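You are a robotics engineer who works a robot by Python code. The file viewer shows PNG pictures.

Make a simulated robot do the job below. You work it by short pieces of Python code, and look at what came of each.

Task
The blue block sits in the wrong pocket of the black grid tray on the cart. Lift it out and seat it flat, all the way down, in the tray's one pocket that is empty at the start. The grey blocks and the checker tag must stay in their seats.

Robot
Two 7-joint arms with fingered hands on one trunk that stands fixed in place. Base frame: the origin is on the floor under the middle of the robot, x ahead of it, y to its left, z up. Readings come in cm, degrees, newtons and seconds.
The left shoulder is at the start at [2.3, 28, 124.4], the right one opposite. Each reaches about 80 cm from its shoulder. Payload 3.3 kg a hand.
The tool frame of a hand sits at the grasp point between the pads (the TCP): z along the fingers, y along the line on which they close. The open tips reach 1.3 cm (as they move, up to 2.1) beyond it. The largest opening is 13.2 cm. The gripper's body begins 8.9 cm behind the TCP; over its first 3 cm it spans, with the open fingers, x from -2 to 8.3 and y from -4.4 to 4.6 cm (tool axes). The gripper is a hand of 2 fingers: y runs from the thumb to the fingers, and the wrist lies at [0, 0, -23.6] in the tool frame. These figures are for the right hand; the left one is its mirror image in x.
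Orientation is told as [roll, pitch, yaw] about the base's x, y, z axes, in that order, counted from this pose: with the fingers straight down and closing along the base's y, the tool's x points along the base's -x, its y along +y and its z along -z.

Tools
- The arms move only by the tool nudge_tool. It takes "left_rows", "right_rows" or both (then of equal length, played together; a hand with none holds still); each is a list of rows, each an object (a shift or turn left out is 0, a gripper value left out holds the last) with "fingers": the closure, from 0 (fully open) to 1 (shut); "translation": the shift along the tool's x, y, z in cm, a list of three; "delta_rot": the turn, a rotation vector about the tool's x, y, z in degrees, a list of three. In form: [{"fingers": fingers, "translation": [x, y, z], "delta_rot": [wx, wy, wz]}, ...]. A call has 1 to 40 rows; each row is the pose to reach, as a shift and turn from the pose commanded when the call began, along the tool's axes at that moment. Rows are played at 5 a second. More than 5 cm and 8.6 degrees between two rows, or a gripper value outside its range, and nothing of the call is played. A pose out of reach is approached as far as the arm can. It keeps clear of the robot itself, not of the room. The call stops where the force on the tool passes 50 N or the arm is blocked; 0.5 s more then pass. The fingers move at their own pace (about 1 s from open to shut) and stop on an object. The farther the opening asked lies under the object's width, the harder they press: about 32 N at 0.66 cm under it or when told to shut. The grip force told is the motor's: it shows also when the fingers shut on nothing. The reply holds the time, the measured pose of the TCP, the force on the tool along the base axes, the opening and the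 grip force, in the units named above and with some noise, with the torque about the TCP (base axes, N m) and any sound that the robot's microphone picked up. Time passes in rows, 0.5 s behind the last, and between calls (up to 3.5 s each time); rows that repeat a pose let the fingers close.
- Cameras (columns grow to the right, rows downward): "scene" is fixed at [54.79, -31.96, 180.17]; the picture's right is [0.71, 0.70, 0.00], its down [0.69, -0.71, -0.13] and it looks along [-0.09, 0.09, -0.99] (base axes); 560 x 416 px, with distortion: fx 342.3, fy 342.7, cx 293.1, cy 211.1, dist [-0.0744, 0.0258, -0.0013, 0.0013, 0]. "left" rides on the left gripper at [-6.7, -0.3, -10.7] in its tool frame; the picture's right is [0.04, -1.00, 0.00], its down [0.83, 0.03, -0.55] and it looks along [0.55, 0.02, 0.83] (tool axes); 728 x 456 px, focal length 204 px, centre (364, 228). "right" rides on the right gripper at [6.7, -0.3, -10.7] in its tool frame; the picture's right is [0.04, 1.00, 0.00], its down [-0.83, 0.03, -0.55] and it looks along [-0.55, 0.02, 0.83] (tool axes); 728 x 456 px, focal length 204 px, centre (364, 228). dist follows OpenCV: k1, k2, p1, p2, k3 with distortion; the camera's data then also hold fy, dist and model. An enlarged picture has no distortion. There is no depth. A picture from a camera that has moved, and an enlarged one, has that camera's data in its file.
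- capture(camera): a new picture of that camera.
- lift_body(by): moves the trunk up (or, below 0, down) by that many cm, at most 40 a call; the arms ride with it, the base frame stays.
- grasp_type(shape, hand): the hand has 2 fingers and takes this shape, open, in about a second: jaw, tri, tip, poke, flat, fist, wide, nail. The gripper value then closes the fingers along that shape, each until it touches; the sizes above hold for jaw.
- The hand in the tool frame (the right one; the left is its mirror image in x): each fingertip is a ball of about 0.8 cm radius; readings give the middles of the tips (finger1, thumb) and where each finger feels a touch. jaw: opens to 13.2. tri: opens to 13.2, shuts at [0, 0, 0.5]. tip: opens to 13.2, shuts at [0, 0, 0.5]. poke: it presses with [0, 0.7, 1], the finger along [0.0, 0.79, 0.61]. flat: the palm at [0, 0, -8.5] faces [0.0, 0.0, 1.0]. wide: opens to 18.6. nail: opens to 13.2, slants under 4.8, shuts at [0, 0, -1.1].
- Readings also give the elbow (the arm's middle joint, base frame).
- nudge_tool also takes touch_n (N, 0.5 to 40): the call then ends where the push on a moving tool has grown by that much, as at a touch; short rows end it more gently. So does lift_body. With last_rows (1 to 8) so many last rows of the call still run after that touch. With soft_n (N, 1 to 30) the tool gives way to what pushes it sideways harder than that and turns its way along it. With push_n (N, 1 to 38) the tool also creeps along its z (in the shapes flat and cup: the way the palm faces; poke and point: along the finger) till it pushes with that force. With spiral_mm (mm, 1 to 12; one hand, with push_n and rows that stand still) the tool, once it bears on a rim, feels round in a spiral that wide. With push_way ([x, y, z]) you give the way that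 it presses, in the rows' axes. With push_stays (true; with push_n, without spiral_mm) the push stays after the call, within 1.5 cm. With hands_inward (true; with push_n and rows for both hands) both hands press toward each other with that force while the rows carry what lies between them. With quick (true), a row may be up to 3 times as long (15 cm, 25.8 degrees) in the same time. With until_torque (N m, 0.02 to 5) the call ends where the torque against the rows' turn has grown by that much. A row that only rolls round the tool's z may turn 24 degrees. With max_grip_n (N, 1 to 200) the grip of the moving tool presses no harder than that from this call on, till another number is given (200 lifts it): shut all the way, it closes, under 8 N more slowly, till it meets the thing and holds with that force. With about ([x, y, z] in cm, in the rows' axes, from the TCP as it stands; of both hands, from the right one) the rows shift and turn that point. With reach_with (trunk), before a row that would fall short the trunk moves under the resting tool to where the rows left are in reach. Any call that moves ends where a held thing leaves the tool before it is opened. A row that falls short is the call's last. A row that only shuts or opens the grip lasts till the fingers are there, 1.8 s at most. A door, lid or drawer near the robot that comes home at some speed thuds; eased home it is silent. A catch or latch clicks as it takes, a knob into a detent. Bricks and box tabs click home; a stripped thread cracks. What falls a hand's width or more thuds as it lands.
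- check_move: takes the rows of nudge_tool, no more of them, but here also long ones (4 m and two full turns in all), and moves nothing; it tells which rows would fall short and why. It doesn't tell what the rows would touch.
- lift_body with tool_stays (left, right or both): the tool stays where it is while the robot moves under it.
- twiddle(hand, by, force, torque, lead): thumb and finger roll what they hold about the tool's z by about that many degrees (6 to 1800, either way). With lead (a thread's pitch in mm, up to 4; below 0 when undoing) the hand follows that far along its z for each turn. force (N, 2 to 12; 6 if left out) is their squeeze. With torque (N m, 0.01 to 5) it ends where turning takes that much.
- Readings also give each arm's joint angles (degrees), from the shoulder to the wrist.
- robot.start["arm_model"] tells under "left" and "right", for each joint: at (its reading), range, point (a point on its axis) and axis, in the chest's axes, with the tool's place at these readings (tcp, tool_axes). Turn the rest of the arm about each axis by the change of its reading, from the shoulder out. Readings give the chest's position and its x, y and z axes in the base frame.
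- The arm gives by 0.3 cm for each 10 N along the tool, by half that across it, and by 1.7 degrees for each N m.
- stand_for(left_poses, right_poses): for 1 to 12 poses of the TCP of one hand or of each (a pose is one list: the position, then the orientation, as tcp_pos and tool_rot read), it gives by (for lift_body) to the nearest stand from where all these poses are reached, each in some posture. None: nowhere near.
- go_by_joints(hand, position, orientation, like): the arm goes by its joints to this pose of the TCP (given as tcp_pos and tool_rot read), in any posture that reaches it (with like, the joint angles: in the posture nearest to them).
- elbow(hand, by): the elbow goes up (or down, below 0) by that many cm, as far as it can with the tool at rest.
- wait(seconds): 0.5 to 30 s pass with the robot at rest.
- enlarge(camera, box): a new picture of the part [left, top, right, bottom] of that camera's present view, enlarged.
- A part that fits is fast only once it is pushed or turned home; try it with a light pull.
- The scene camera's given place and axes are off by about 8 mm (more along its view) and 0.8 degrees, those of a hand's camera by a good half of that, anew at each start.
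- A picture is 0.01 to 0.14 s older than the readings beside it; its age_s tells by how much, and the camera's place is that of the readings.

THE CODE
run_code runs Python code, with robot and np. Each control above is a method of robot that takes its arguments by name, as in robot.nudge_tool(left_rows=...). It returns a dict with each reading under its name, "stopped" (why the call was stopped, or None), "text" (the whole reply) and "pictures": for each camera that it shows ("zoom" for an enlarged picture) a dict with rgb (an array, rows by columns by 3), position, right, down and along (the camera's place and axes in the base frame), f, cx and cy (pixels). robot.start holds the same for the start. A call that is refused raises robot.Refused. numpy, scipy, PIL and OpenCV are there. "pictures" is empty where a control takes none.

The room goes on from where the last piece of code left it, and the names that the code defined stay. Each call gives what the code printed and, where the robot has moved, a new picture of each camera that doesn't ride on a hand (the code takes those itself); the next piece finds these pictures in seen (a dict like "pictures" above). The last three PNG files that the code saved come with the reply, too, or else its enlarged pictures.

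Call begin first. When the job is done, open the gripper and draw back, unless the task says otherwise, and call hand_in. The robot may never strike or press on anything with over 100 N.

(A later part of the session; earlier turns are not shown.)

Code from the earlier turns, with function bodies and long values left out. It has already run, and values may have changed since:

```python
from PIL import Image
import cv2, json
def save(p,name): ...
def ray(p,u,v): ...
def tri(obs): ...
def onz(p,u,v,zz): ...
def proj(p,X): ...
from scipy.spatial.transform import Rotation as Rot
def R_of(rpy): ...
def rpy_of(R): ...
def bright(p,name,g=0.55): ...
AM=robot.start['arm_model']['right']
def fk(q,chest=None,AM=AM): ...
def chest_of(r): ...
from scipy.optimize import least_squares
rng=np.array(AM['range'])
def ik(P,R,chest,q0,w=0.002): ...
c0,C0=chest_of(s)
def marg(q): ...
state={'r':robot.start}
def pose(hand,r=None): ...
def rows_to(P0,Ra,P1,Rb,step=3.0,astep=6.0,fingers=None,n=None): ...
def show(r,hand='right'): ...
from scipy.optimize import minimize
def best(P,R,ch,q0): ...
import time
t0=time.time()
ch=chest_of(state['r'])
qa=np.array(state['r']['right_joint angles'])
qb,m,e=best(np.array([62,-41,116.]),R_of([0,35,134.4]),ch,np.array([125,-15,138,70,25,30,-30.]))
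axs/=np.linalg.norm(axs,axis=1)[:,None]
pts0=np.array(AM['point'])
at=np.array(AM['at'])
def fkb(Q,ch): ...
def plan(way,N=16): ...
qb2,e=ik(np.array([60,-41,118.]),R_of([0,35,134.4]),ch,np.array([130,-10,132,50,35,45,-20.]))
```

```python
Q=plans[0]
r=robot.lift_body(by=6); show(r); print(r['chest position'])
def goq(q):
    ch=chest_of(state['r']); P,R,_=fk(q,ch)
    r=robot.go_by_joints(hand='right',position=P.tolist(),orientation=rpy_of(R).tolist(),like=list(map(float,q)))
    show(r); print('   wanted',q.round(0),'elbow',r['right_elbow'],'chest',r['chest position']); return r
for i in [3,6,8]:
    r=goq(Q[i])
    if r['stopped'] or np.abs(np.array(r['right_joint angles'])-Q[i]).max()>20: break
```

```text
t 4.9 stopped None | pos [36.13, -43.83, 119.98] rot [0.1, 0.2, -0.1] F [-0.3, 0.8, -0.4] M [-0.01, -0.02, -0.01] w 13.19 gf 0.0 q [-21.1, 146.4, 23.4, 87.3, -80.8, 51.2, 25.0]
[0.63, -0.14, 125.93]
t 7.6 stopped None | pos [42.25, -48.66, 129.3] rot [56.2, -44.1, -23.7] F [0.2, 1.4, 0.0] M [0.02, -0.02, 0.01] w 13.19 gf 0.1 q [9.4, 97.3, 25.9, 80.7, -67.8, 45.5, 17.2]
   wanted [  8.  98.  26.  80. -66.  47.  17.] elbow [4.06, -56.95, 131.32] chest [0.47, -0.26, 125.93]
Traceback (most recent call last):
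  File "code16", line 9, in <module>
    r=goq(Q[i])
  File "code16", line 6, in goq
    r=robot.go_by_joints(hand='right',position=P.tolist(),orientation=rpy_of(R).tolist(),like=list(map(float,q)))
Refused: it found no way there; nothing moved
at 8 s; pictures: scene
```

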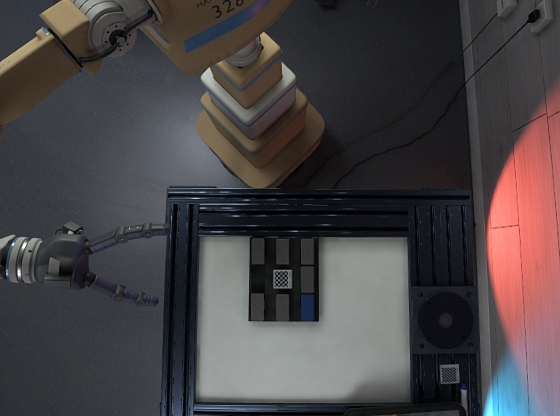

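```python
for i in [4,5,6,7,8]:
    try:
        r=goq(Q[i])
    except robot.Refused as e:
        print(i,'refused',e); continue
    if r['stopped'] or np.abs(np.array(r['right_joint angles'])-Q[i]).max()>20: break
```

```text
t 9.6 stopped None | pos [43.94, -50.34, 132.0] rot [86.6, -49.3, -47.1] F [-1.1, 0.2, -0.4] M [0.0, -0.01, 0.01] w 13.19 gf 0.0 q [44.5, 103.8, -43.6, 86.0, 8.0, 53.5, 54.3]
   wanted [ 16.  82.  27.  76. -61.  45.  14.] elbow [-0.05, -56.9, 130.9] chest [0.46, -0.27, 125.91]
at 10 s; pictures: scene
```

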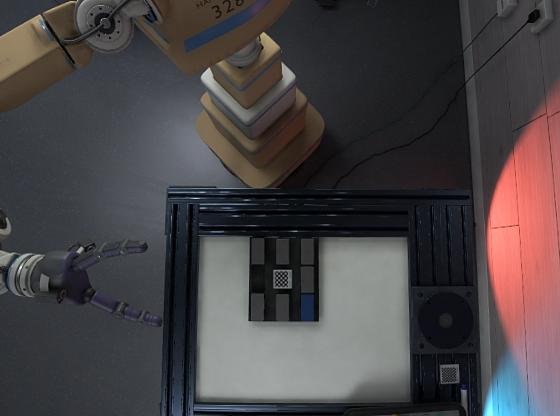

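```python
ch=chest_of(state['r']); qa=np.array(state['r']['right_joint angles'])
qb2,e=ik(np.array([60,-41,124.]),R_of([0,35,134.4]),ch,np.array([130,-10,132,50,35,45,-20.]));print(qb2,e)
Q,cost=plan([qa,qb2],N=12); print(cost)
P,R,pts=fkb(Q,ch)
for i in range(len(Q)): print(i,Q[i].round(0),'tcp',P[i].round(0),'z',R[i][:,2].round(2),'elb',pts[i,3].round(0),'wr',pts[i,5].round(0))
Pn,Rn=pose('right')
for i in [2,4,6,8,12]:
    print(i,robot.check_move(right_rows=rows_to(Pn,Rn,P[i],R[i],step=4,astep=8))['text'])
```

```text
[130.4  -11.17 132.72  52.51  38.58  49.25 -21.81] 6.205253959456659e-05
38.19124348796497
0 [ 44. 104. -44.  86.   8.  54.  54.] tcp [ 43. -50. 132.] z [ 0.76  0.65 -0.04] elb [  0. -57. 131.] wr [ 25. -66. 133.]
1 [ 42.  89. -34.  75.   9.  57.  48.] tcp [ 47. -50. 134.] z [0.71 0.68 0.19] elb [  5. -57. 126.] wr [ 30. -66. 130.]
2 [ 40.  71. -24.  65.  11.  59.  42.] tcp [ 50. -51. 135.] z [0.63 0.62 0.47] elb [ 11. -55. 120.] wr [ 35. -66. 124.]
3 [ 42.  52. -12.  58.  13.  61.  35.] tcp [ 52. -52. 136.] z [0.5  0.43 0.75] elb [ 16. -51. 114.] wr [ 40. -62. 118.]
4 [46. 33. -0. 52. 14. 61. 29.] tcp [ 54. -53. 136.] z [0.35 0.12 0.93] elb [ 22. -44. 111.] wr [ 45. -56. 114.]
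5 [54. 16. 13. 46. 17. 61. 23.] tcp [ 55. -54. 136.] z [ 0.21 -0.25  0.95] elb [ 26. -36. 112.] wr [ 50. -48. 114.]
6 [63.  1. 28. 42. 20. 61. 16.] tcp [ 57. -54. 135.] z [ 0.12 -0.59  0.8 ] elb [ 29. -30. 115.] wr [ 54. -40. 116.]
7 [74. -9. 45. 39. 24. 61. 10.] tcp [ 58. -54. 133.] z [ 0.09 -0.84  0.53] elb [ 31. -25. 120.] wr [ 56. -34. 121.]
8 [ 86. -15.  64.  37.  28.  60.   4.] tcp [ 59. -53. 131.] z [ 0.12 -0.97  0.21] elb [ 31. -23. 125.] wr [ 56. -30. 126.]
9 [ 99. -17.  82.  36.  32.  58.  -3.] tcp [ 60. -52. 129.] z [ 0.18 -0.98 -0.13] elb [ 30. -22. 130.] wr [ 56. -28. 132.]
10 [111. -17. 101.  40.  35.  55.  -9.] tcp [ 60. -49. 127.] z [ 0.26 -0.87 -0.43] elb [ 29. -22. 135.] wr [ 54. -28. 138.]
11 [121. -16. 117.  46.  37.  52. -15.] tcp [ 60. -45. 126.] z [ 0.33 -0.67 -0.66] elb [ 27. -23. 139.] wr [ 52. -29. 141.]
12 [130. -11. 133.  53.  39.  49. -22.] tcp [ 60. -41. 124.] z [ 0.4  -0.41 -0.82] elb [ 26. -24. 143.] wr [ 51. -31. 143.]
2 every row is in reach
right fingertips at the last pose, as now bent (base frame): [[44.6, -47.8, 139.4], [56.1, -53.7, 132.1]]
4 every row is in reach
right fingertips at the last pose, as now bent (base frame): [[47.1, -51.1, 139.4], [60.8, -54.6, 134.8]]
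6 every row is in reach
right fingertips at the last pose, as now bent (base frame): [[49.7, -53.2, 137.3], [63.8, -55.5, 133.5]]
8 every row is in reach
right fingertips at the last pose, as now bent (base frame): [[52.2, -53.8, 134.0], [66.1, -53.2, 129.0]]
12 right hand would fall short: row 12, 13, 14, 15, 16, 17, 18, 19, 20, 21, 22 (row 12: joint 2 at its end (1 is at the shoulder); short by 1.0 cm and 7.0 degrees; another posture of the arm reaches the last pose; with reach_with the robot looks for a place from which the rows are in reach)
right fingertips at the last pose, as now bent (base frame): [[55.0, -46.5, 123.8], [65.6, -36.1, 123.8]]
at 10 s; pictures: scene
```

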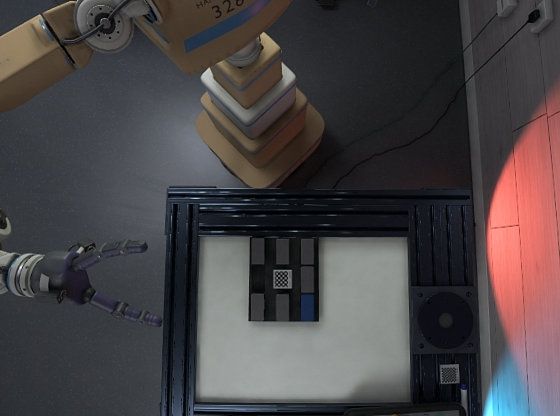

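```python
for i in [4,3,5,2]:
    try:
        r=goq(Q[i]); break
    except robot.Refused as e:
        print(i,'refused',e); continue
```

```text
4 refused it found no way there; nothing moved
3 refused it found no way there; nothing moved
5 refused it found no way there; nothing moved
2 refused it found no way there; nothing moved
at 10 s; pictures: scene
```

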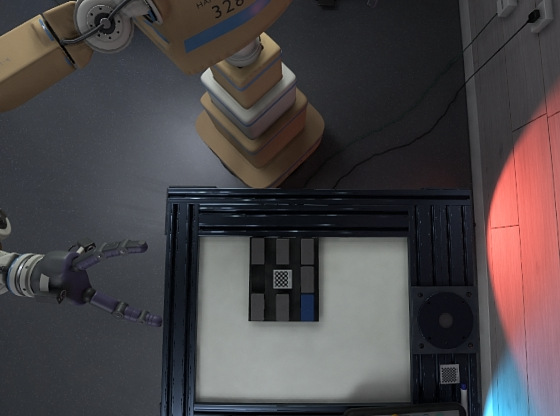

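```python
def move(P1,R1,hand='right',step=3.0,astep=6.0,fingers=None,hold=0,**kw):
    Pn,Rn=pose(hand)
    rows=rows_to(Pn,Rn,P1,R1,step,astep,fingers)
    rows+= [rows[-1]]*hold
    r=robot.nudge_tool(**{hand+'_rows':rows},**kw); show(r,hand)
    for l in r['text'].split('\n'):
        if not any(l.startswith(k) for k in ['time_s','left_','right_','trunk travel','chest ']): print('   !',l)
    return r
r=move(P[2],R[2]); print(Q[2].round(0),r['right_elbow'])
r=robot.elbow(hand='right',by=float(pts[2,3,2]-r['right_elbow'][2])); show(r); print(r['right_elbow'])
```

```text
t 11.3 stopped None | pos [50.0, -51.05, 135.34] rot [133.4, -47.1, -79.8] F [0.6, 0.5, -0.4] M [-0.02, 0.01, -0.01] w 13.19 gf 0.1 q [50.9, 74.5, -46.1, 63.5, 35.2, 57.2, 58.8]
   ! right joints allow a turn about the tool's z of: [200.0, -270.0]
[ 40.  71. -24.  65.  11.  59.  42.] [11.1, -55.22, 121.57]
t 12.2 stopped None | pos [49.98, -51.11, 135.39] rot [134.1, -46.6, -80.2] F [0.8, -0.7, -0.3] M [-0.01, -0.01, -0.02] w 13.19 gf 0.1 q [38.1, 71.5, -20.9, 66.7, 11.1, 59.2, 41.8]
[10.68, -55.14, 119.9]
at 12 s; pictures: scene
```

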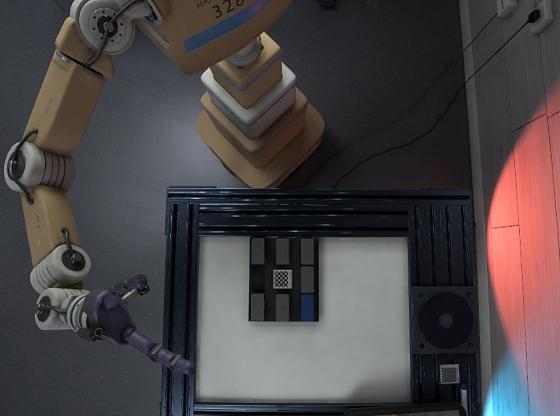

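```python
for i in range(3,13):
    r=move(P[i],R[i]); print('   plan',i,Q[i].round(0),r['right_elbow'],pts[i,3].round(0))
    if r['stopped'] or np.abs(np.array(r['right_joint angles'])-Q[i]).max()>25: break
```

```text
t 13.6 stopped None | pos [52.09, -51.91, 136.2] rot [151.4, -32.2, -93.7] F [0.6, -0.5, 0.5] M [0.03, 0.0, 0.02] w 13.19 gf 0.1 q [40.7, 54.0, -14.3, 59.9, 18.0, 59.0, 39.4]
   ! right joints allow a turn about the tool's z of: [210.0, -260.0]
   plan 3 [ 42.  52. -12.  58.  13.  61.  35.] [15.72, -51.1, 113.95] [ 16. -51. 114.]
t 14.9 stopped None | pos [53.9, -52.76, 136.49] rot [161.6, -10.8, -100.8] F [-0.3, 0.0, -0.4] M [0.01, 0.03, 0.02] w 13.19 gf 0.2 q [46.0, 34.1, -5.0, 53.0, 24.7, 59.2, 36.8]
   ! right joints allow a turn about the tool's z of: [210.0, -250.0]
   plan 4 [46. 33. -0. 52. 14. 61. 29.] [21.62, -44.0, 111.17] [ 22. -44. 111.]
t 16.7 stopped None | pos [55.17, -53.63, 136.42] rot [164.5, 11.3, -105.2] F [0.0, -0.4, 0.1] M [-0.01, 0.01, -0.01] w 13.19 gf 0.1 q [53.5, 17.0, 5.6, 47.4, 31.0, 58.1, 33.4]
   ! right joints allow a turn about the tool's z of: [210.0, -230.0]
   plan 5 [54. 16. 13. 46. 17. 61. 23.] [26.21, -36.73, 111.57] [ 26. -36. 112.]
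t 18.1 stopped None | pos [56.54, -53.91, 134.89] rot [161.8, 32.8, -109.8] F [1.2, -0.4, -0.2] M [-0.01, -0.01, -0.03] w 13.19 gf 0.0 q [63.3, 2.5, 19.3, 40.7, 36.8, 58.4, 29.9]
   ! right joints allow a turn about the tool's z of: [220.0, -220.0]
   plan 6 [63.  1. 28. 42. 20. 61. 16.] [29.1, -30.2, 114.8] [ 29. -30. 115.]
t 19.4 stopped None | pos [57.99, -53.59, 133.06] rot [150.5, 52.3, -119.0] F [0.3, 0.1, 0.6] M [0.01, -0.02, -0.04] w 13.19 gf 0.0 q [74.9, -7.7, 36.0, 35.2, 41.8, 58.0, 25.5]
   ! right joints allow a turn about the tool's z of: [220.0, -210.0]
   plan 7 [74. -9. 45. 39. 24. 61. 10.] [30.8, -25.83, 120.52] [ 31. -25. 120.]
t 21.5 stopped None | pos [59.07, -53.12, 131.19] rot [120.4, 66.2, -145.3] F [0.5, 0.3, 0.3] M [-0.02, -0.01, 0.03] w 13.19 gf 0.0 q [87.5, -12.7, 54.4, 31.6, 46.1, 56.8, 19.5]
   ! right joints allow a turn about the tool's z of: [240.0, -200.0]
   plan 8 [ 86. -15.  64.  37.  28.  60.   4.] [31.37, -24.09, 126.18] [ 31. -23. 125.]
t 22.9 stopped None | pos [59.8, -51.52, 129.25] rot [70.3, 68.2, 172.1] F [-1.2, 0.9, 0.6] M [0.01, 0.0, 0.02] w 13.19 gf 0.0 q [98.9, -14.4, 71.3, 30.3, 51.0, 53.9, 14.3]
   ! right joints allow a turn about the tool's z of: [50.0, -190.0]
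   plan 9 [ 99. -17.  82.  36.  32.  58.  -3.] [30.58, -23.45, 130.9] [ 30. -22. 130.]
t 24.8 stopped None | pos [60.67, -48.87, 127.23] rot [35.4, 58.7, 145.8] F [0.3, -0.1, 0.0] M [-0.03, -0.02, -0.01] w 13.19 gf 0.0 q [109.7, -12.2, 91.4, 28.1, 53.6, 55.0, 8.0]
   ! right joints allow a turn about the tool's z of: [70.0, -180.0]
   plan 10 [111. -17. 101.  40.  35.  55.  -9.] [29.54, -24.55, 135.37] [ 29. -22. 135.]
t 26.1 stopped None | pos [60.2, -45.06, 125.78] rot [14.9, 46.6, 136.8] F [0.2, 0.4, -0.1] M [-0.05, -0.01, 0.0] w 13.19 gf 0.0 q [117.7, -11.7, 99.8, 33.0, 63.9, 46.0, 7.5]
   ! right joints allow a turn about the tool's z of: [100.0, -190.0]
   plan 11 [121. -16. 117.  46.  37.  52. -15.] [28.28, -24.81, 138.63] [ 27. -23. 139.]
at 26 s; pictures: scene
```

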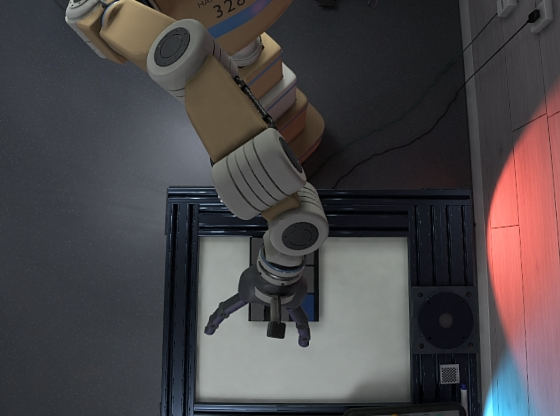

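```python
RW=R_of([0,35,134.4])
r=move([60,-41,122],RW)
r=robot.lift_body(by=-17); show(r); print(r['chest position'],r['chest axes'],r['left_tcp_pos'],r['right_elbow'])
p=robot.capture(camera='right')['pictures']['right']; bright(p,'a.png',0.7)
```

```text
t 27.1 stopped None | pos [60.01, -41.31, 122.04] rot [-0.6, 35.1, 133.8] F [0.1, 0.5, 0.6] M [0.0, 0.0, 0.03] w 13.19 gf 0.1 q [119.7, -12.6, 100.6, 42.5, 71.3, 29.6, 5.6]
   ! right joints allow a turn about the tool's z of: [210.0, -200.0]
t 29.7 stopped None | pos [59.94, -41.17, 105.14] rot [-0.3, 34.9, 133.7] F [0.0, 0.4, -0.6] M [-0.02, 0.02, 0.0] w 13.19 gf 0.1 q [120.2, -14.7, 88.7, 44.4, 78.6, 20.0, 8.6]
[1.78, 0.0, 108.85] [[0.9976, 0.0, -0.0693], [0.0, 1.0, -0.0003], [0.0693, 0.0003, 0.9976]] [30.25, 22.67, 100.69] [29.11, -23.44, 121.88]
at 30 s; pictures: scene, a.png
```

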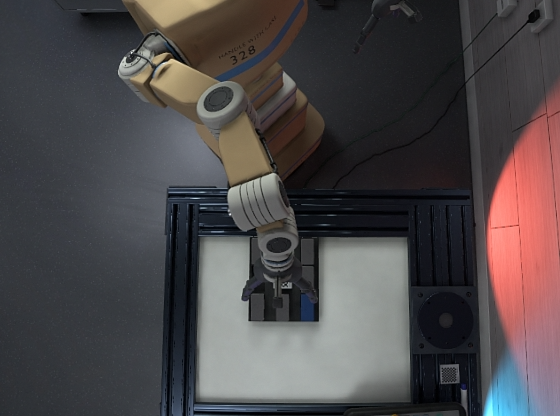

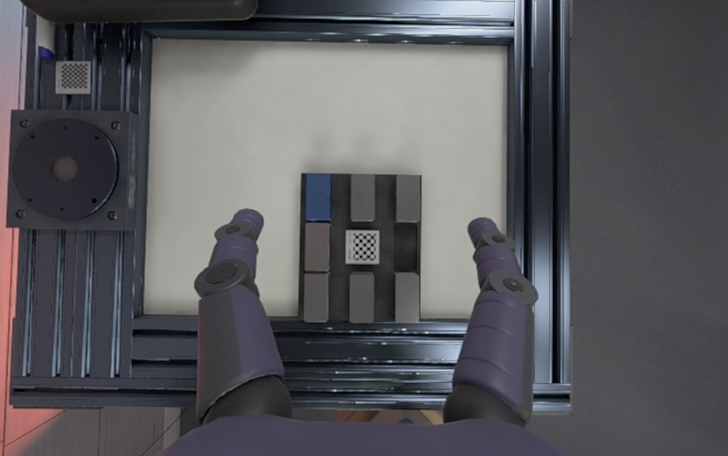

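```python
Pn,Rn=pose('right')
for T in [[67.1,-39.3,88],[52.5,-43.1,88],[67.1,-39.3,96],[52.5,-43.1,96]]:
    print(T,robot.check_move(right_rows=rows_to(Pn,Rn,T,RW,step=2))['text'].split('\n')[0])
views={}
def zoomat(name,X,half=70,cam='right',g=0.6):
    p=robot.capture(camera=cam)['pictures'][cam]
    u,v=proj(p,X); hw=half*728/456
    box=[int(round(max(0,u-hw))),int(round(max(0,v-half))),int(round(min(728,u+hw))),int(round(min(456,v+half)))]
    rr=robot.enlarge(camera=cam,box=box); z=rr['pictures']['zoom']; z['tcp']=pose('right'); views[name]=z; bright(z,name+'.png',g); return z
zoomat('v0',[57.3,-38.7,88],half=85)
```

```text
[67.1, -39.3, 88] every row is in reach
[52.5, -43.1, 88] right hand would fall short: row 6, 7, 8, 9, 10 (row 6: the arm would meet the robot's body; short by 1.2 cm and 0.0 degrees; another posture of the arm reaches the last pose; with reach_with the robot looks for a place from which the rows are in reach)
[67.1, -39.3, 96] every row is in reach
[52.5, -43.1, 96] every row is in reach
at 30 s; pictures: scene, v0.png
```

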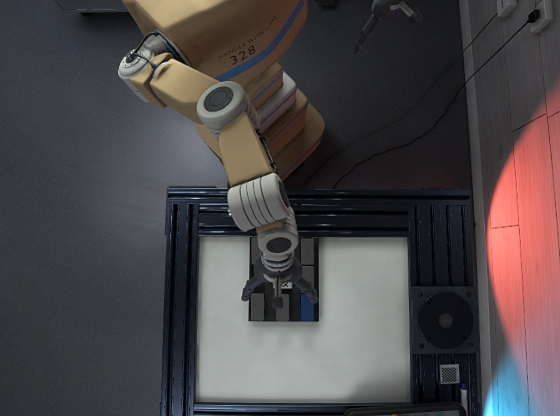

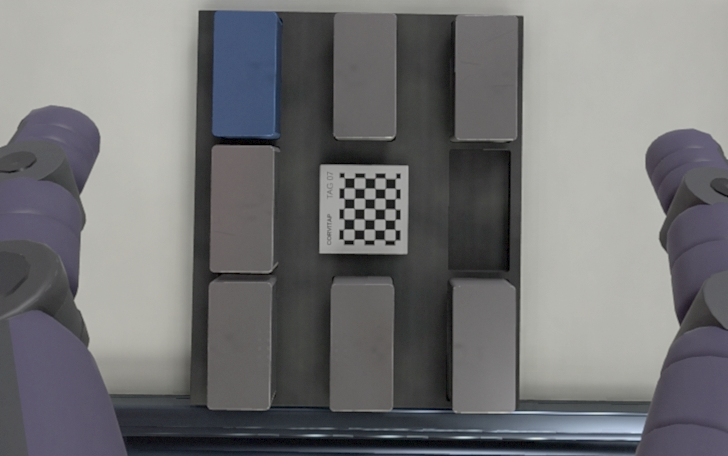

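```python
ch=chest_of(state['r'])
for j3 in [90,100,110,120,130,140]:
    def f(x):
        q=np.r_[x[:2],j3,x[2:]];p,r_,_=fk(q,ch); return np.r_[p-pose('right')[0],np.degrees(Rot.from_matrix(r_@RW.T).as_rotvec())*0.3]
    s_=least_squares(f,[120,-14,45,60,20,0.]); q=np.r_[s_.x[:2],j3,s_.x[2:]]; print(q.round(0),s_.cost,fk(q,ch)[2][3])
r=robot.elbow(hand='right',by=3); show(r); print(r['right_elbow'])
Pn,Rn=pose('right')
for T in [[67.1,-39.3,88],[52.5,-43.1,88],[67.1,-39.3,96],[52.5,-43.1,96]]:
    print(T,robot.check_move(right_rows=rows_to(Pn,Rn,T,RW,step=2))['text'].split('\n')[0])
```

```text
[120. -13.  90.  41.  78.  21.  10.] 1.8737589980887663e-16 [ 29.41 -23.98 121.78]
[123. -15. 100.  48.  71.  28.   2.] 1.0615480783891515e-20 [ 28.8  -23.11 122.68]
[127. -16. 110.  54.  61.  34.  -6.] 6.841517853553555e-19 [ 28.05 -22.48 123.78]
[131. -16. 120.  59.  51.  39. -15.] 3.289722740717238e-27 [ 27.21 -22.16 124.98]
[134. -15. 130.  63.  39.  42. -24.] 1.2184054783162166e-23 [ 26.36 -22.23 126.19]
[138. -13. 140.  66.  25.  44. -33.] 5.671081971462198e-19 [ 25.59 -22.69 127.3 ]
t 30.6 stopped None | pos [59.94, -41.15, 104.96] rot [-0.3, 34.8, 133.9] F [-0.1, -1.1, 0.3] M [-0.01, 0.01, 0.0] w 13.19 gf 0.0 q [129.2, -16.9, 114.0, 57.9, 57.2, 35.6, -9.9]
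[27.27, -22.18, 124.48]
[67.1, -39.3, 88] every row is in reach
[52.5, -43.1, 88] right hand would fall short: row 6, 7, 8, 9, 10 (row 6: the arm would meet the robot's body; short by 1.4 cm and 0.0 degrees; another posture of the arm reaches the last pose; with reach_with the robot looks for a place from which the rows are in reach)
[67.1, -39.3, 96] every row is in reach
[52.5, -43.1, 96] every row is in reach
at 31 s; pictures: scene
```

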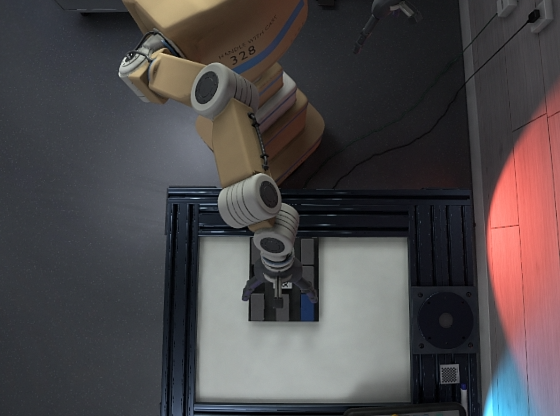

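```python
def chk(way,step=2):
    Pn,Rn=pose('right'); rows=[]; Pp,Rp=Pn,Rn
    for T,Rt in way:
        T=np.array(T,float); w=Rot.from_matrix(Rp.T@Rt).as_rotvec()
        n=max(1,int(np.ceil(max(np.linalg.norm(T-Pp)/step,np.degrees(np.linalg.norm(w))/6))))
        for i in range(1,n+1):
            Pi=Pp+(T-Pp)*i/n; Ri=Rp@Rot.from_rotvec(w*i/n).as_matrix()
            rows.append({'translation':(Rn.T@(Pi-Pn)).tolist(),'delta_rot':np.degrees(Rot.from_matrix(Rn.T@Ri).as_rotvec()).tolist()})
        Pp,Rp=T,Rt
    return len(rows),robot.check_move(right_rows=rows)['text'].split('\n')[0][:170]
for t in [28,30,32,35]:
    Rt=R_of([0,t,134.4])
    print(t,'place',chk([([52.5,-43.1,97],Rt),([52.5,-43.1,87],Rt)]))
    print(t,'pick',chk([([67.1,-39.3,97],Rt),([67.1,-39.3,87],Rt)]))
```

```text
28 place (11, 'every row is in reach')
28 pick (11, 'right hand would fall short: row 6, 7, 8, 9 (row 6: joint 3 at its end (1 is at the shoulder); short by 1.7 cm and 1.0 degrees; another posture of the arm reaches the las')
30 place (11, 'every row is in reach')
30 pick (11, 'right hand would fall short: row 6 (row 6: joint 3 at its end (1 is at the shoulder); short by 0.6 cm and 0.0 degrees; another posture of the arm reaches the last pose; w')
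32 place (11, "right hand would fall short: row 11 (row 11: the arm would meet the robot's body; short by 1.6 cm and 0.0 degrees; another posture of the arm reaches the last pose; with ")
32 pick (11, 'every row is in reach')
35 place (11, "right hand would fall short: row 7, 8, 9, 10, 11 (row 7: the arm would meet the robot's body; short by 1.0 cm and 0.0 degrees; another posture of the arm reaches the last")
35 pick (11, 'every row is in reach')
at 31 s; pictures: scene
```

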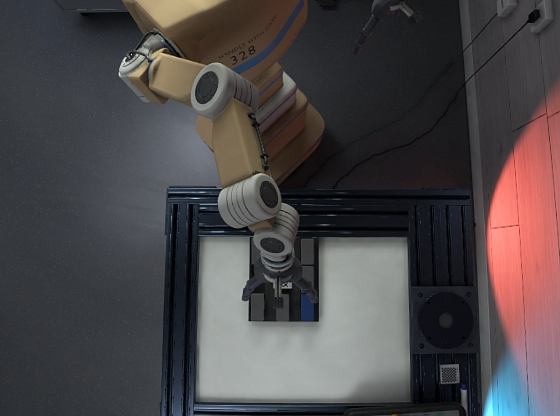

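```python
r=move([60,-41,101],R_of([0,32,134.4]))
r=robot.lift_body(by=-6,tool_stays='right'); show(r); print(r['chest position'],r['chest axes'],r['left_tcp_pos'],r['right_elbow'])
for t in [30,31,32,33,35]:
    Rt=R_of([0,t,134.4])
    print(t,'place',chk([([52.5,-43.1,95],Rt),([52.5,-43.1,86],Rt)]))
    print(t,'pick',chk([([67.1,-39.3,95],Rt),([67.1,-39.3,86],Rt)]))
```

```text
t 32.0 stopped None | pos [60.14, -40.89, 100.85] rot [-0.1, 32.2, 134.3] F [-0.3, 0.6, -0.4] M [0.01, 0.02, -0.03] w 13.19 gf 0.1 q [125.4, -16.6, 114.3, 58.8, 56.7, 32.9, -9.9]
   ! right joints allow a turn about the tool's z of: [210.0, -190.0]
t 33.5 stopped None | pos [60.29, -40.97, 101.07] rot [-0.1, 32.2, 134.4] F [0.4, -0.7, 0.3] M [0.02, -0.02, 0.0] w 13.19 gf 0.0 q [134.3, -11.4, 120.3, 50.2, 58.7, 44.6, -8.9]
[2.47, 0.06, 103.05] [[0.9947, 0.0, -0.1027], [0.0, 1.0, -0.0002], [0.1027, 0.0002, 0.9947]] [30.32, 22.57, 94.67] [28.0, -24.63, 119.75]
30 place (11, 'every row is in reach')
30 pick (10, 'right hand would fall short: row 5 (row 5: joint 3 at its end (1 is at the shoulder); short by 1.3 cm and 0.0 degrees; another posture of the arm reaches the last pose; w')
31 place (11, 'every row is in reach')
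31 pick (10, 'every row is in reach')
32 place (11, 'every row is in reach')
32 pick (10, 'every row is in reach')
33 place (11, 'every row is in reach')
33 pick (10, 'every row is in reach')
35 place (11, "right hand would fall short: row 10, 11 (row 10: the arm would meet the robot's body; short by 1.2 cm and 0.0 degrees; another posture of the arm reaches the last pose; w")
35 pick (10, 'every row is in reach')
at 34 s; pictures: scene
```

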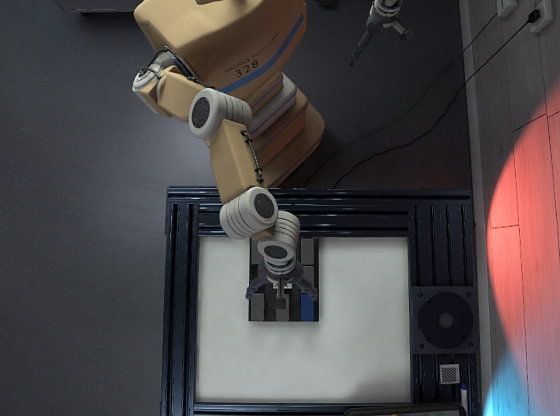

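```python
RW=R_of([0,32,134.4])
def zoomat(name,X,half=70,cam='right',g=0.6):
    p=robot.capture(camera=cam)['pictures'][cam]
    u,v=proj(p,X); hw=half*728/456
    u=np.clip(u,hw,728-hw); v=np.clip(v,half,456-half)
    box=[int(round(u-hw)),int(round(v-half)),int(round(u+hw)),int(round(v+half))]
    rr=robot.enlarge(camera=cam,box=box); z=rr['pictures']['zoom']; z['tcp']=pose('right'); views[name]=z; bright(z,name+'.png',g); return z
r=move([52.5,-43.1,95],RW,hold=3); zoomat('v1',[57.3,-38.7,88],half=125); zoomat('v1z',[52.5,-43.1,87.5],half=45)
r=move([59.8,-41.2,95],RW,hold=3); zoomat('v2',[57.3,-38.7,88],half=125); zoomat('v2z',[52.5,-43.1,87.5],half=45)
r=move([67.1,-39.3,95],RW,hold=3); zoomat('v3',[57.3,-38.7,88],half=125); zoomat('v3z',[67.1,-39.3,89],half=50)
for n in ['v1','v2','v3']: bright(views[n],n+'.png',0.6)
```

```text
t 35.7 stopped None | pos [52.46, -43.11, 94.93] rot [0.0, 32.2, 134.4] F [0.0, 0.4, 0.1] M [0.01, -0.02, -0.02] w 13.19 gf 0.1 q [148.4, -20.3, 137.1, 95.5, 27.4, 28.3, -42.0]
   ! right joints allow a turn about the tool's z of: [220.0, 0.0]
t 37.0 stopped None | pos [59.7, -41.21, 95.17] rot [0.2, 32.0, 134.5] F [-0.4, -0.2, -0.9] M [-0.02, 0.01, -0.06] w 13.19 gf 0.1 q [137.6, -15.6, 135.3, 70.3, 32.3, 39.4, -29.5]
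   ! right joints allow a turn about the tool's z of: [210.0, -50.0]
t 38.9 stopped None | pos [67.24, -39.31, 94.73] rot [0.1, 31.9, 134.6] F [0.2, 0.4, 0.5] M [0.03, 0.0, 0.0] w 13.19 gf 0.1 q [117.4, 1.3, 146.0, 17.0, 32.1, 67.3, -19.0]
   ! right joints allow a turn about the tool's z of: [0.0, 0.0]
at 39 s; pictures: scene, v1.png, v2.png, v3.png
```

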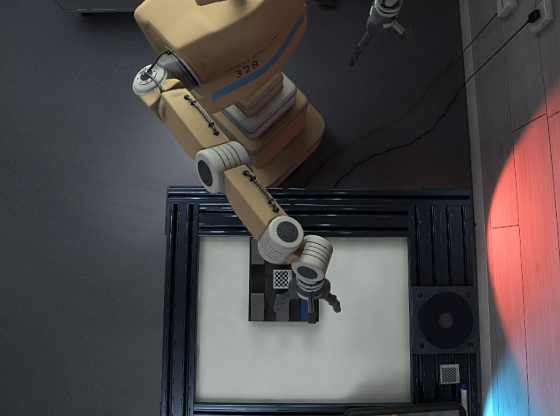

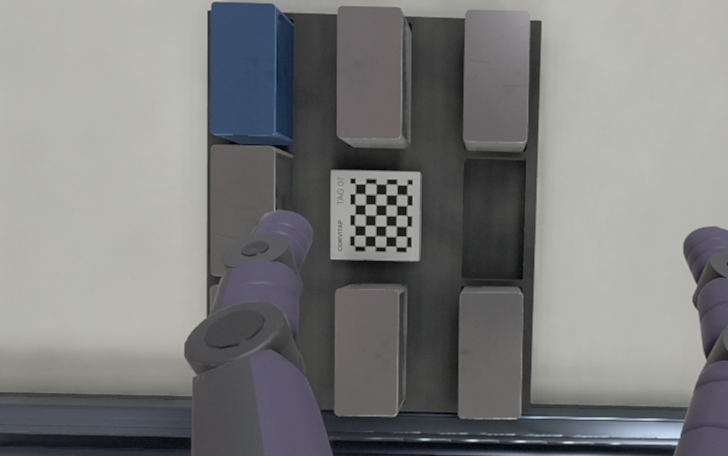

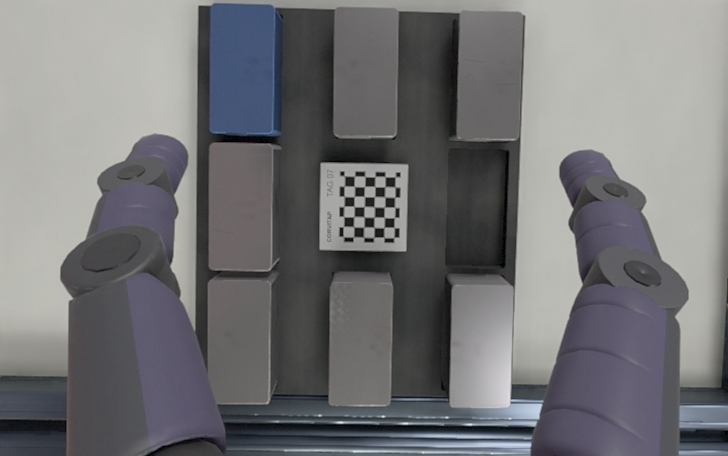

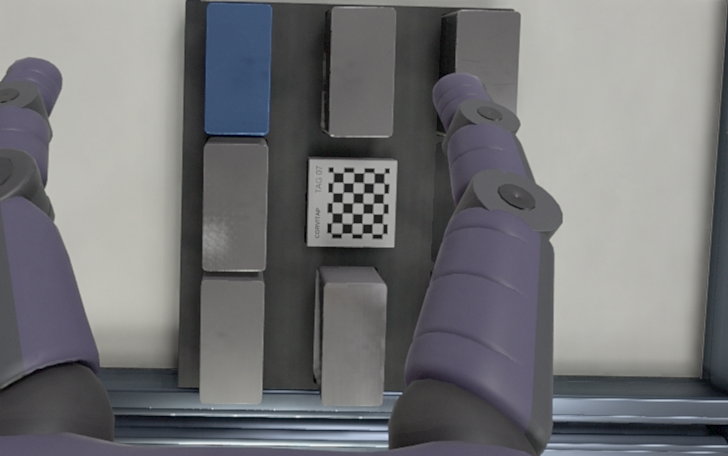

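```python
for n in ['v1z','v2z','v3z']: bright(views[n],n+'.png',0.5); print(n,{k:v for k,v in views[n].items() if k not in('rgb','tcp')})
```

```text
v1z {'position': array([ 52.61, -42.93, 107.38]), 'right': array([-0.69, -0.73,  0.02]), 'down': array([-0.73,  0.69,  0.02]), 'along': array([-0.03,  0.  , -1.  ]), 'f': 1036.4, 'cx': 376.7, 'cy': 253.3, 'age_s': 0.03}
v2z {'position': array([ 60.02, -41.08, 107.69]), 'right': array([-0.69, -0.72,  0.02]), 'down': array([-0.72,  0.69,  0.03]), 'along': array([-0.04,  0.  , -1.  ]), 'f': 1036.4, 'cx': 52.4, 'cy': 50.7, 'age_s': 0.03}
v3z {'position': array([ 67.4 , -39.14, 107.23]), 'right': array([-0.69, -0.72,  0.02]), 'down': array([-0.72,  0.69,  0.03]), 'along': array([-0.04,  0.  , -1.  ]), 'f': 930.7, 'cx': 368.6, 'cy': 250.8, 'age_s': 0.032}
at 39 s; pictures: v1z.png, v2z.png, v3z.png
```

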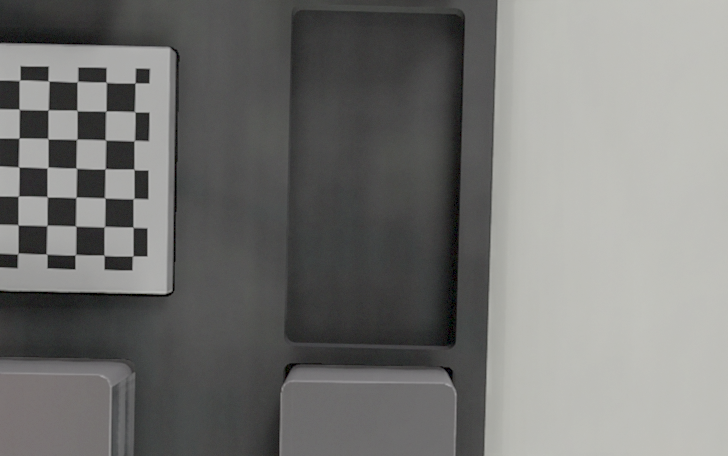

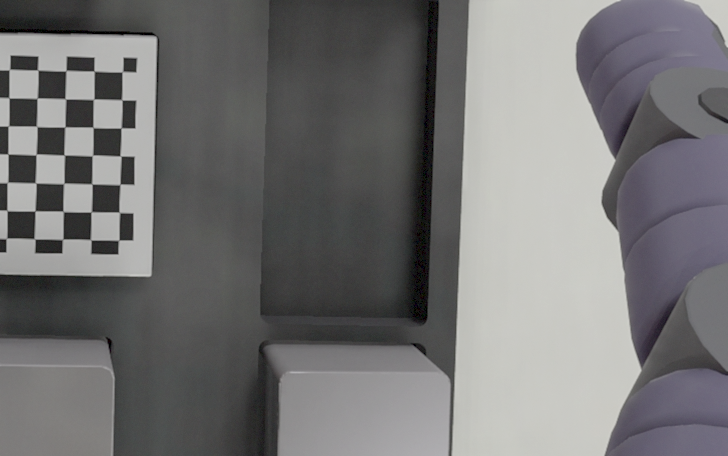

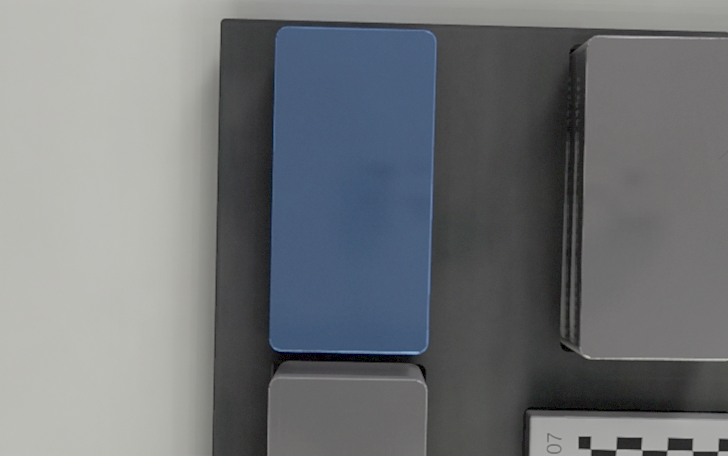

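```python
def gray(p): return cv2.cvtColor(np.asarray(p['rgb']).astype(np.uint8),cv2.COLOR_RGB2GRAY)
def findtag(p):
    g=gray(p); g=cv2.normalize(g,None,0,255,cv2.NORM_MINMAX)
    for sc in [2,3,1]:
        gg=cv2.resize(g,None,fx=sc,fy=sc,interpolation=cv2.INTER_CUBIC)
        ok,c=cv2.findChessboardCornersSB(gg,(5,7),flags=cv2.CALIB_CB_ACCURACY|cv2.CALIB_CB_EXHAUSTIVE)
        if ok: return (c.reshape(-1,2)+0.5)/sc-0.5
    return None
tags={}
for n in ['v0','v1','v2','v3']:
    c=findtag(views[n]); print(n,None if c is None else (c[0],c[4],c[-1])); tags[n]=c
    print(views[n]['position'],views[n]['f'],views[n]['cx'],views[n]['cy'],views[n]['tcp'][0])
np.set_printoptions(precision=4)
print(views['v1']['right'],views['v1']['down'],views['v1']['along'])
np.set_printoptions(precision=2)
```

```text
v0 None
[ 59.69 -40.6  117.53] 548.7 368.0 158.3 [ 59.94 -41.17 105.14]
v1 None
[ 52.61 -42.93 107.38] 373.1 494.4 246.2 [ 52.46 -43.11  94.93]
v2 None
[ 60.02 -41.08 107.69] 373.1 370.4 169.6 [ 59.7  -41.21  95.17]
v3 None
[ 67.4  -39.14 107.23] 373.1 244.5 93.0 [ 67.24 -39.31  94.73]
[-0.6874 -0.7259  0.0218] [-0.7255  0.6878  0.0241] [-0.0325  0.0008 -0.9995]
at 39 s; pictures: none, as the robot has not moved
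```

```python
def crop(p,box,sc,name,g=0.6):
    a=np.asarray(p['rgb']).astype(float)/255; a=(255*a**g).astype(np.uint8)
    im=Image.fromarray(a).crop(box); im=im.resize((im.width*sc,im.height*sc),Image.BICUBIC); im.save(name)
crop(views['v2'],(310,150,420,260),6,'a.png')
for sz in [(5,6),(5,7),(6,7),(4,6),(5,5),(4,5),(6,6)]:
    g=cv2.resize(gray(views['v2'])[140:270,300:430],None,fx=4,fy=4,interpolation=cv2.INTER_CUBIC)
    print(sz,cv2.findChessboardCornersSB(cv2.normalize(g,None,0,255,cv2.NORM_MINMAX),sz,flags=cv2.CALIB_CB_EXHAUSTIVE)[0])
```

```text
(5, 6) False
(5, 7) True
(6, 7) True
(4, 6) True
(5, 5) False
(4, 5) True
(6, 6) False
at 39 s; pictures: a.png
```

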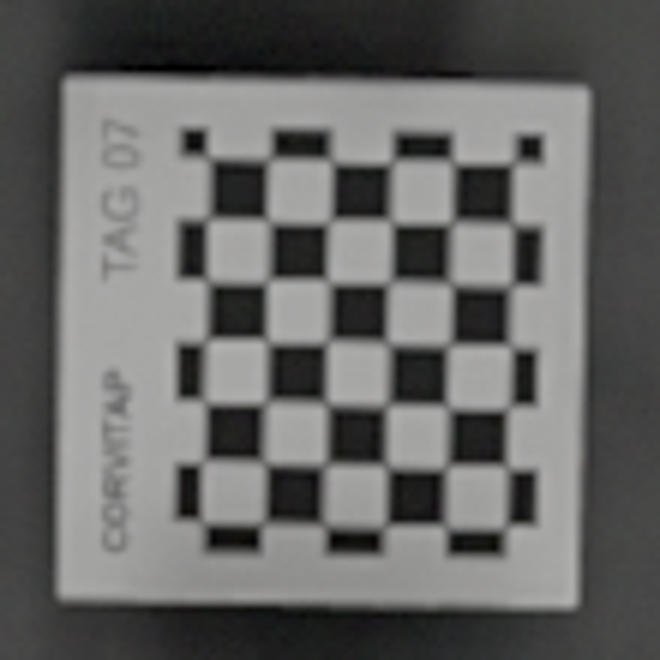

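```python
def findtag(p,X=(57.3,-38.7,88)):
    u,v=proj(p,X); h=int(p['f']*3.6/np.linalg.norm(np.array(X)-p['position']))
    x0=max(0,int(u-h));y0=max(0,int(v-h))
    g=gray(p)[y0:int(v+h),x0:int(u+h)]
    for sc in [4,3,2,5]:
        gg=cv2.normalize(cv2.resize(g,None,fx=sc,fy=sc,interpolation=cv2.INTER_CUBIC),None,0,255,cv2.NORM_MINMAX)
        ok,c=cv2.findChessboardCornersSB(gg,(6,7),flags=cv2.CALIB_CB_ACCURACY|cv2.CALIB_CB_EXHAUSTIVE)
        if ok:
            c=(c.reshape(-1,2)+0.5)/sc-0.5+[x0,y0]
            c=c.reshape(7,6,2)
            if c[0,0,0]>c[0,-1,0]: c=c[:,::-1]
            if c[0,0,1]>c[-1,0,1]: c=c[::-1]
            return c.reshape(-1,2)
names=['v0','v1','v2','v3']
for n in names:
    tags[n]=findtag(views[n]); print(n,None if tags[n] is None else tags[n][[0,5,-1]].ravel())
gi,gj=np.meshgrid(np.arange(6)-2.5,np.arange(7)-3)
def camR(p): 
    M=np.stack([p['right'],p['down'],p['along']],1).astype(float); U,_,Vt=np.linalg.svd(M); return U@Vt
def corrected(p,wm,d=np.zeros(6)):
    Rm=Rot.from_rotvec(np.radians(d[3:])).as_matrix()@camR(p)@Rot.from_rotvec(np.radians(wm)).as_matrix()
    q=dict(p); q['position']=np.array(p['position'])+d[:3]; q['right'],q['down'],q['along']=Rm.T; return q
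def projN(p,X):
    d=X-p['position']; w=d@p['along']; return np.stack([p['cx']+p['f']*(d@p['right'])/w,p['cy']+p['f']*(d@p['down'])/w],-1)
def tagpts(x):
    a=np.radians(x[3]); eu=np.array([np.cos(a),np.sin(a),0]); ev=np.array([np.sin(a),-np.cos(a),0])
    return x[:3]-gi.ravel()[:,None]*x[4]*eu-gj.ravel()[:,None]*x[4]*ev
def fb(x):
    X=tagpts(x[:5]); res=[x[5:8]/0.5]
    for i,n in enumerate(names):
        d=x[8+6*i:14+6*i]; res+=[(projN(corrected(views[n],x[5:8],d),X)-tags[n]).ravel()/0.15,d[:3]/0.06,d[3:]/0.12]
    return np.concatenate(res)
sol=least_squares(fb,np.r_[57,-39,88,44.4,0.54,np.zeros(3+6*len(names))]); x=sol.x
np.set_printoptions(precision=3)
print(x[:8],sol.cost); print(x[8:].reshape(-1,6))
cov=np.linalg.inv(sol.jac.T@sol.jac); print(np.sqrt(np.diag(cov))[:8])
WM=x[5:8]; cv={n:corrected(views[n],WM,x[8+6*i:14+6*i]) for i,n in enumerate(names)}
for i,n in enumerate(names):
    if n+'z' in views: cv[n+'z']=corrected(views[n+'z'],WM,x[8+6*i:14+6*i]); print(np.array(views[n+'z']['position'])-views[n]['position'])
TAG=x[:5].copy()
```

```text
v0 [344.25 177.71 395.44 178.34 394.84 239.95]
v1 [355.17 183.61 407.03 184.66 406.21 246.81]
v2 [344.34 175.89 395.17 176.85 393.93 237.38]
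v3 [333.18 172.24 384.19 173.05 382.19 233.69]
[ 57.746 -39.249  86.248  45.446   0.584  -0.241  -0.588  -0.113] 58.66283466425821
[[-0.013 -0.005  0.006 -0.016  0.015 -0.003]
 [ 0.034 -0.018  0.018  0.027 -0.078 -0.052]
 [-0.051  0.052 -0.054  0.064  0.04   0.005]
 [ 0.029 -0.029  0.03  -0.041  0.01   0.055]]
[0.062 0.071 0.127 0.311 0.003 0.15  0.146 0.308]
[0. 0. 0.]
[0. 0. 0.]
[0. 0. 0.]
at 39 s; pictures: none, as the robot has not moved
```

```python
from scipy.ndimage import map_coordinates, gaussian_filter1d
a_=np.radians(TAG[3]); EU=np.array([np.cos(a_),np.sin(a_),0]); EV=np.array([np.sin(a_),-np.cos(a_),0]); O=np.r_[TAG[:2],0]
def W(u,v,z): return O+np.asarray(u)[...,None]*EU+np.asarray(v)[...,None]*EV+np.asarray(z)[...,None]*np.array([0,0,1.])
def UV(X): d=np.asarray(X)-O; return np.array([d@EU,d@EV,d[2]])
def uvz(n,px,py,z): return UV(onz(cv[n],px,py,z))
for n,obs in {
 'blue BL':[('v1',211,136),('v2',209,134),('v3z',269,351),('v0',212,137)],
 'blue BR':[('v1',275,137),('v2',275,136),('v3z',429,355),('v0',276,138)],
 'blue TL':[('v1',211,2),('v2',211,3),('v3z',276,27),('v0',213,11)],
 'blue TR':[('v1',275,3),('v2',276,5),('v3z',437,31),('v0',278,12)],
 'tray TL':[('v1',207,11),('v2',198,6),('v3z',221,18),('v0',199,10)],
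 'tray TR':[('v1',541,21),('v2',525,15),('v0',523,16)],
 'pocket BR':[('v1z',455,348),('v2z',427,323),('v0',509,270)],
 'pocket BL':[('v1z',284,344),('v2z',260,320),('v0',448,269)],
 }.items():
    X,e=tri([(cv[a],b,c) for a,b,c in obs]); print(n,UV(X),np.array(e))
```

```text
blue BL [ 8.729  3.955 87.285] [0.004 0.03  0.041 0.022]
blue BR [ 5.229  3.936 87.385] [0.058 0.064 0.061 0.043]
blue TL [ 8.697 10.905 87.339] [0.019 0.03  0.026 0.071]
blue TR [ 5.215 10.851 87.481] [0.045 0.039 0.05  0.052]
tray TL [10.065 11.378 85.742] [0.031 0.022 0.032 0.043]
tray TR [-8.846 11.289 85.767] [0.006 0.014 0.013]
pocket BR [-8.127 -3.535 85.797] [0.047 0.023 0.055]
pocket BL [-4.563 -3.514 85.821] [0.051 0.009 0.06 ]
at 39 s; pictures: none, as the robot has not moved
```

```python
def rect(p,u0,u1,v0,v1,z,s=0.02):
    us=np.arange(u0,u1,s); vs=np.arange(v0,v1,s); U,V=np.meshgrid(us,vs)
    px=projN(p,W(U,V,np.full_like(U,z))); rgb=np.asarray(p['rgb']).astype(float)
    im=np.stack([map_coordinates(rgb[...,k],[px[...,1],px[...,0]],order=1,cval=np.nan) for k in range(3)],-1)
    return us,vs,im
def edges(p,axis,c0,c1,a0,a1,z,k=4,chan=None):
    if axis=='u': cs,_,im=rect(p,c0,c1,a0,a1,z,0.01); pr=np.nanmean(im,0)
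    else: _,cs,im=rect(p,a0,a1,c0,c1,z,0.01); pr=np.nanmean(im,1)
    pr=pr.mean(1) if chan is None else pr@np.array(chan)
    g=gaussian_filter1d(pr,1.5,order=1); ag=np.nan_to_num(np.abs(g))
    idx=[i for i in range(1,len(g)-1) if ag[i]>=ag[i-1] and ag[i]>ag[i+1]]; idx=sorted(sorted(idx,key=lambda i:-ag[i])[:k])
    return [(round(float(cs[i]),2),round(float(g[i]),2)) for i in idx if ag[i]>0.1]
ZT=85.78; ZB=87.37
import warnings; warnings.simplefilter('ignore')
for n in ['v1z','v2z']:
    for (a0,a1) in [(-3,-1),(1,3)]:
        print(n,'pocket u',a0,a1,edges(cv[n],'u',-4.9,-4.2,a0,a1,ZT),edges(cv[n],'u',-8.4,-7.6,a0,a1,ZT))
    print(n,'pocket v',edges(cv[n],'v',-4.2,-3.1,-7.5,-5.2,ZT),edges(cv[n],'v',3.1,4.2,-7.5,-5.2,ZT))
for n in ['v3z']:
    for (a0,a1) in [(4.5,6.5),(8.3,10.3)]:
        print(n,'blue u',a0,a1,edges(cv[n],'u',4.8,5.6,a0,a1,ZB,2,[-1,0,1]),edges(cv[n],'u',8.3,9.1,a0,a1,ZB,2,[-1,0,1]))
    print(n,'blue v',edges(cv[n],'v',3.5,4.3,5.8,8.2,ZB,3),edges(cv[n],'v',10.5,11.2,5.8,8.2,ZB,3))
us,vs,im=rect(cv['v1z'],-9.2,-3.5,-4.6,4.2,ZT,0.0125)
im=np.nan_to_num(im); im=np.clip(im/45,0,1)**0.8*255
Image.fromarray(im[::-1,::-1].astype(np.uint8)).save('a.png')
```

```text
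v1z pocket u -3 -1 [(-4.82, -0.15), (-4.76, -0.15), (-4.58, 1.2), (-4.55, 1.16)] [(-8.14, -3.79), (-7.94, 0.32), (-7.78, 0.38), (-7.74, 0.36)]
v1z pocket u 1 3 [(-4.82, -0.21), (-4.74, -0.29), (-4.66, -0.19), (-4.57, 2.6)] [(-8.17, -5.16), (-8.11, 0.42), (-7.94, 0.44), (-7.86, 0.43)]
v1z pocket v [(-4.05, -4.2), (-3.98, -2.56), (-3.61, 1.96), (-3.53, -2.51)] [(3.31, -0.15), (3.38, 2.24), (3.51, -0.93), (3.58, -0.13)]
v2z pocket u -3 -1 [(-4.7, -0.13), (-4.62, -0.15), (-4.56, 2.38), (-4.36, 0.15)] [(-8.27, -0.2), (-8.16, -4.34), (-8.07, -0.16), (-7.71, 0.51)]
v2z pocket u 1 3 [(-4.79, -0.14), (-4.72, -0.2), (-4.64, -0.13), (-4.58, 2.38)] [(-8.18, -5.74), (-7.96, 0.8), (-7.82, 0.57), (-7.74, 0.54)]
v2z pocket v [(-4.04, -4.94), (-3.96, -1.23), (-3.61, 0.93), (-3.43, -1.35)] [(3.2, -0.19)]
v3z blue u 4.5 6.5 [(5.28, 6.84), (5.36, -1.55)] [(8.71, -4.78), (9.06, 0.1)]
v3z blue u 8.3 10.3 [(5.26, 6.24), (5.34, -0.85)] [(8.62, 0.53), (8.7, -5.57)]
v3z blue v [(3.8, -4.29), (4.0, 13.54), (4.06, -8.09)] [(10.88, 3.15), (10.93, -8.25), (11.06, 13.11)]
at 39 s; pictures: a.png
```

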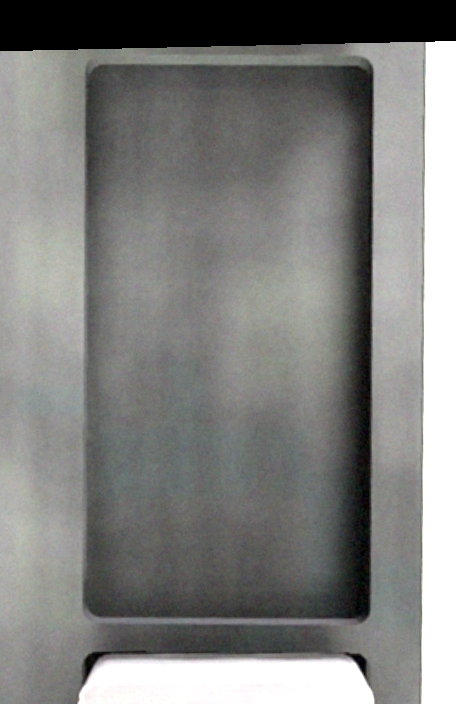

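```python
RW=R_of([0,32,135.1])
Bc=W(6.99,7.455,ZB); Pc=W(-6.36,-0.05,ZT); print(Bc,Pc,Pc-Bc)
r=move(np.r_[Bc[:2]-1.0*EV[:2],93],RW,hold=2)
def fing(f,n=3,**kw):
    r=robot.nudge_tool(right_rows=[{'fingers':f}]*n,**kw); show(r); print('   tips',r['right_fingertips']); return r
for f in [0.5,0.6,0.65,0.7]:
    r=fing(f)
r=fing(0.62)
p=robot.capture(camera='right')['pictures']['right']; bright(p,'a.png',0.6)
z=zoomat('g1',pose('right')[0],half=75)
```

```text
[ 67.962 -39.498  87.37 ] [ 53.248 -43.746  85.78 ] [-14.714  -4.248  -1.59 ]
t 40.2 stopped None | pos [67.24, -38.73, 92.98] rot [0.1, 31.9, 135.0] F [-0.6, -1.1, 0.6] M [-0.02, 0.0, 0.01] w 13.19 gf 0.1 q [116.5, 0.2, 142.6, 18.8, 36.4, 63.5, -14.4]
   ! right joints allow a turn about the tool's z of: [200.0, -150.0]
t 42.3 stopped None | pos [67.25, -38.7, 92.99] rot [0.1, 31.8, 135.0] F [-1.0, 0.9, 0.6] M [0.0, 0.01, -0.01] w 6.57 gf 0.0 q [116.5, 0.2, 142.6, 18.8, 36.4, 63.5, -14.4]
   tips [[0.02, 4.04, 0.6], [0.04, -4.19, 0.51]]
t 43.5 stopped None | pos [67.24, -38.7, 92.99] rot [0.1, 31.8, 135.0] F [0.4, -0.7, -0.2] M [0.04, -0.03, -0.01] w 5.25 gf 0.0 q [116.5, 0.2, 142.6, 18.8, 36.4, 63.5, -14.4]
   tips [[0.0, 3.37, 0.48], [-0.08, -3.51, 0.54]]
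t 44.5 stopped None | pos [67.24, -38.7, 92.99] rot [0.1, 31.8, 135.0] F [0.8, 0.6, 0.4] M [0.0, 0.0, 0.01] w 4.51 gf 0.0 q [116.5, 0.2, 142.6, 18.8, 36.4, 63.5, -14.4]
   tips [[-0.07, 2.99, 0.52], [-0.07, -3.11, 0.44]]
t 45.5 stopped None | pos [67.25, -38.7, 92.99] rot [0.1, 31.8, 135.0] F [0.6, -0.8, -0.7] M [0.02, 0.0, -0.01] w 3.97 gf 0.1 q [116.5, 0.2, 142.6, 18.8, 36.4, 63.5, -14.4]
   tips [[0.02, 2.76, 0.48], [0.02, -2.74, 0.46]]
t 46.5 stopped None | pos [67.25, -38.7, 92.99] rot [0.1, 31.8, 135.0] F [-0.7, 0.2, -0.5] M [-0.04, -0.02, 0.01] w 4.98 gf 0.0 q [116.5, 0.2, 142.6, 18.8, 36.4, 63.5, -14.4]
   tips [[-0.01, 3.26, 0.51], [0.02, -3.29, 0.48]]
at 47 s; pictures: scene, a.png, g1.png
```

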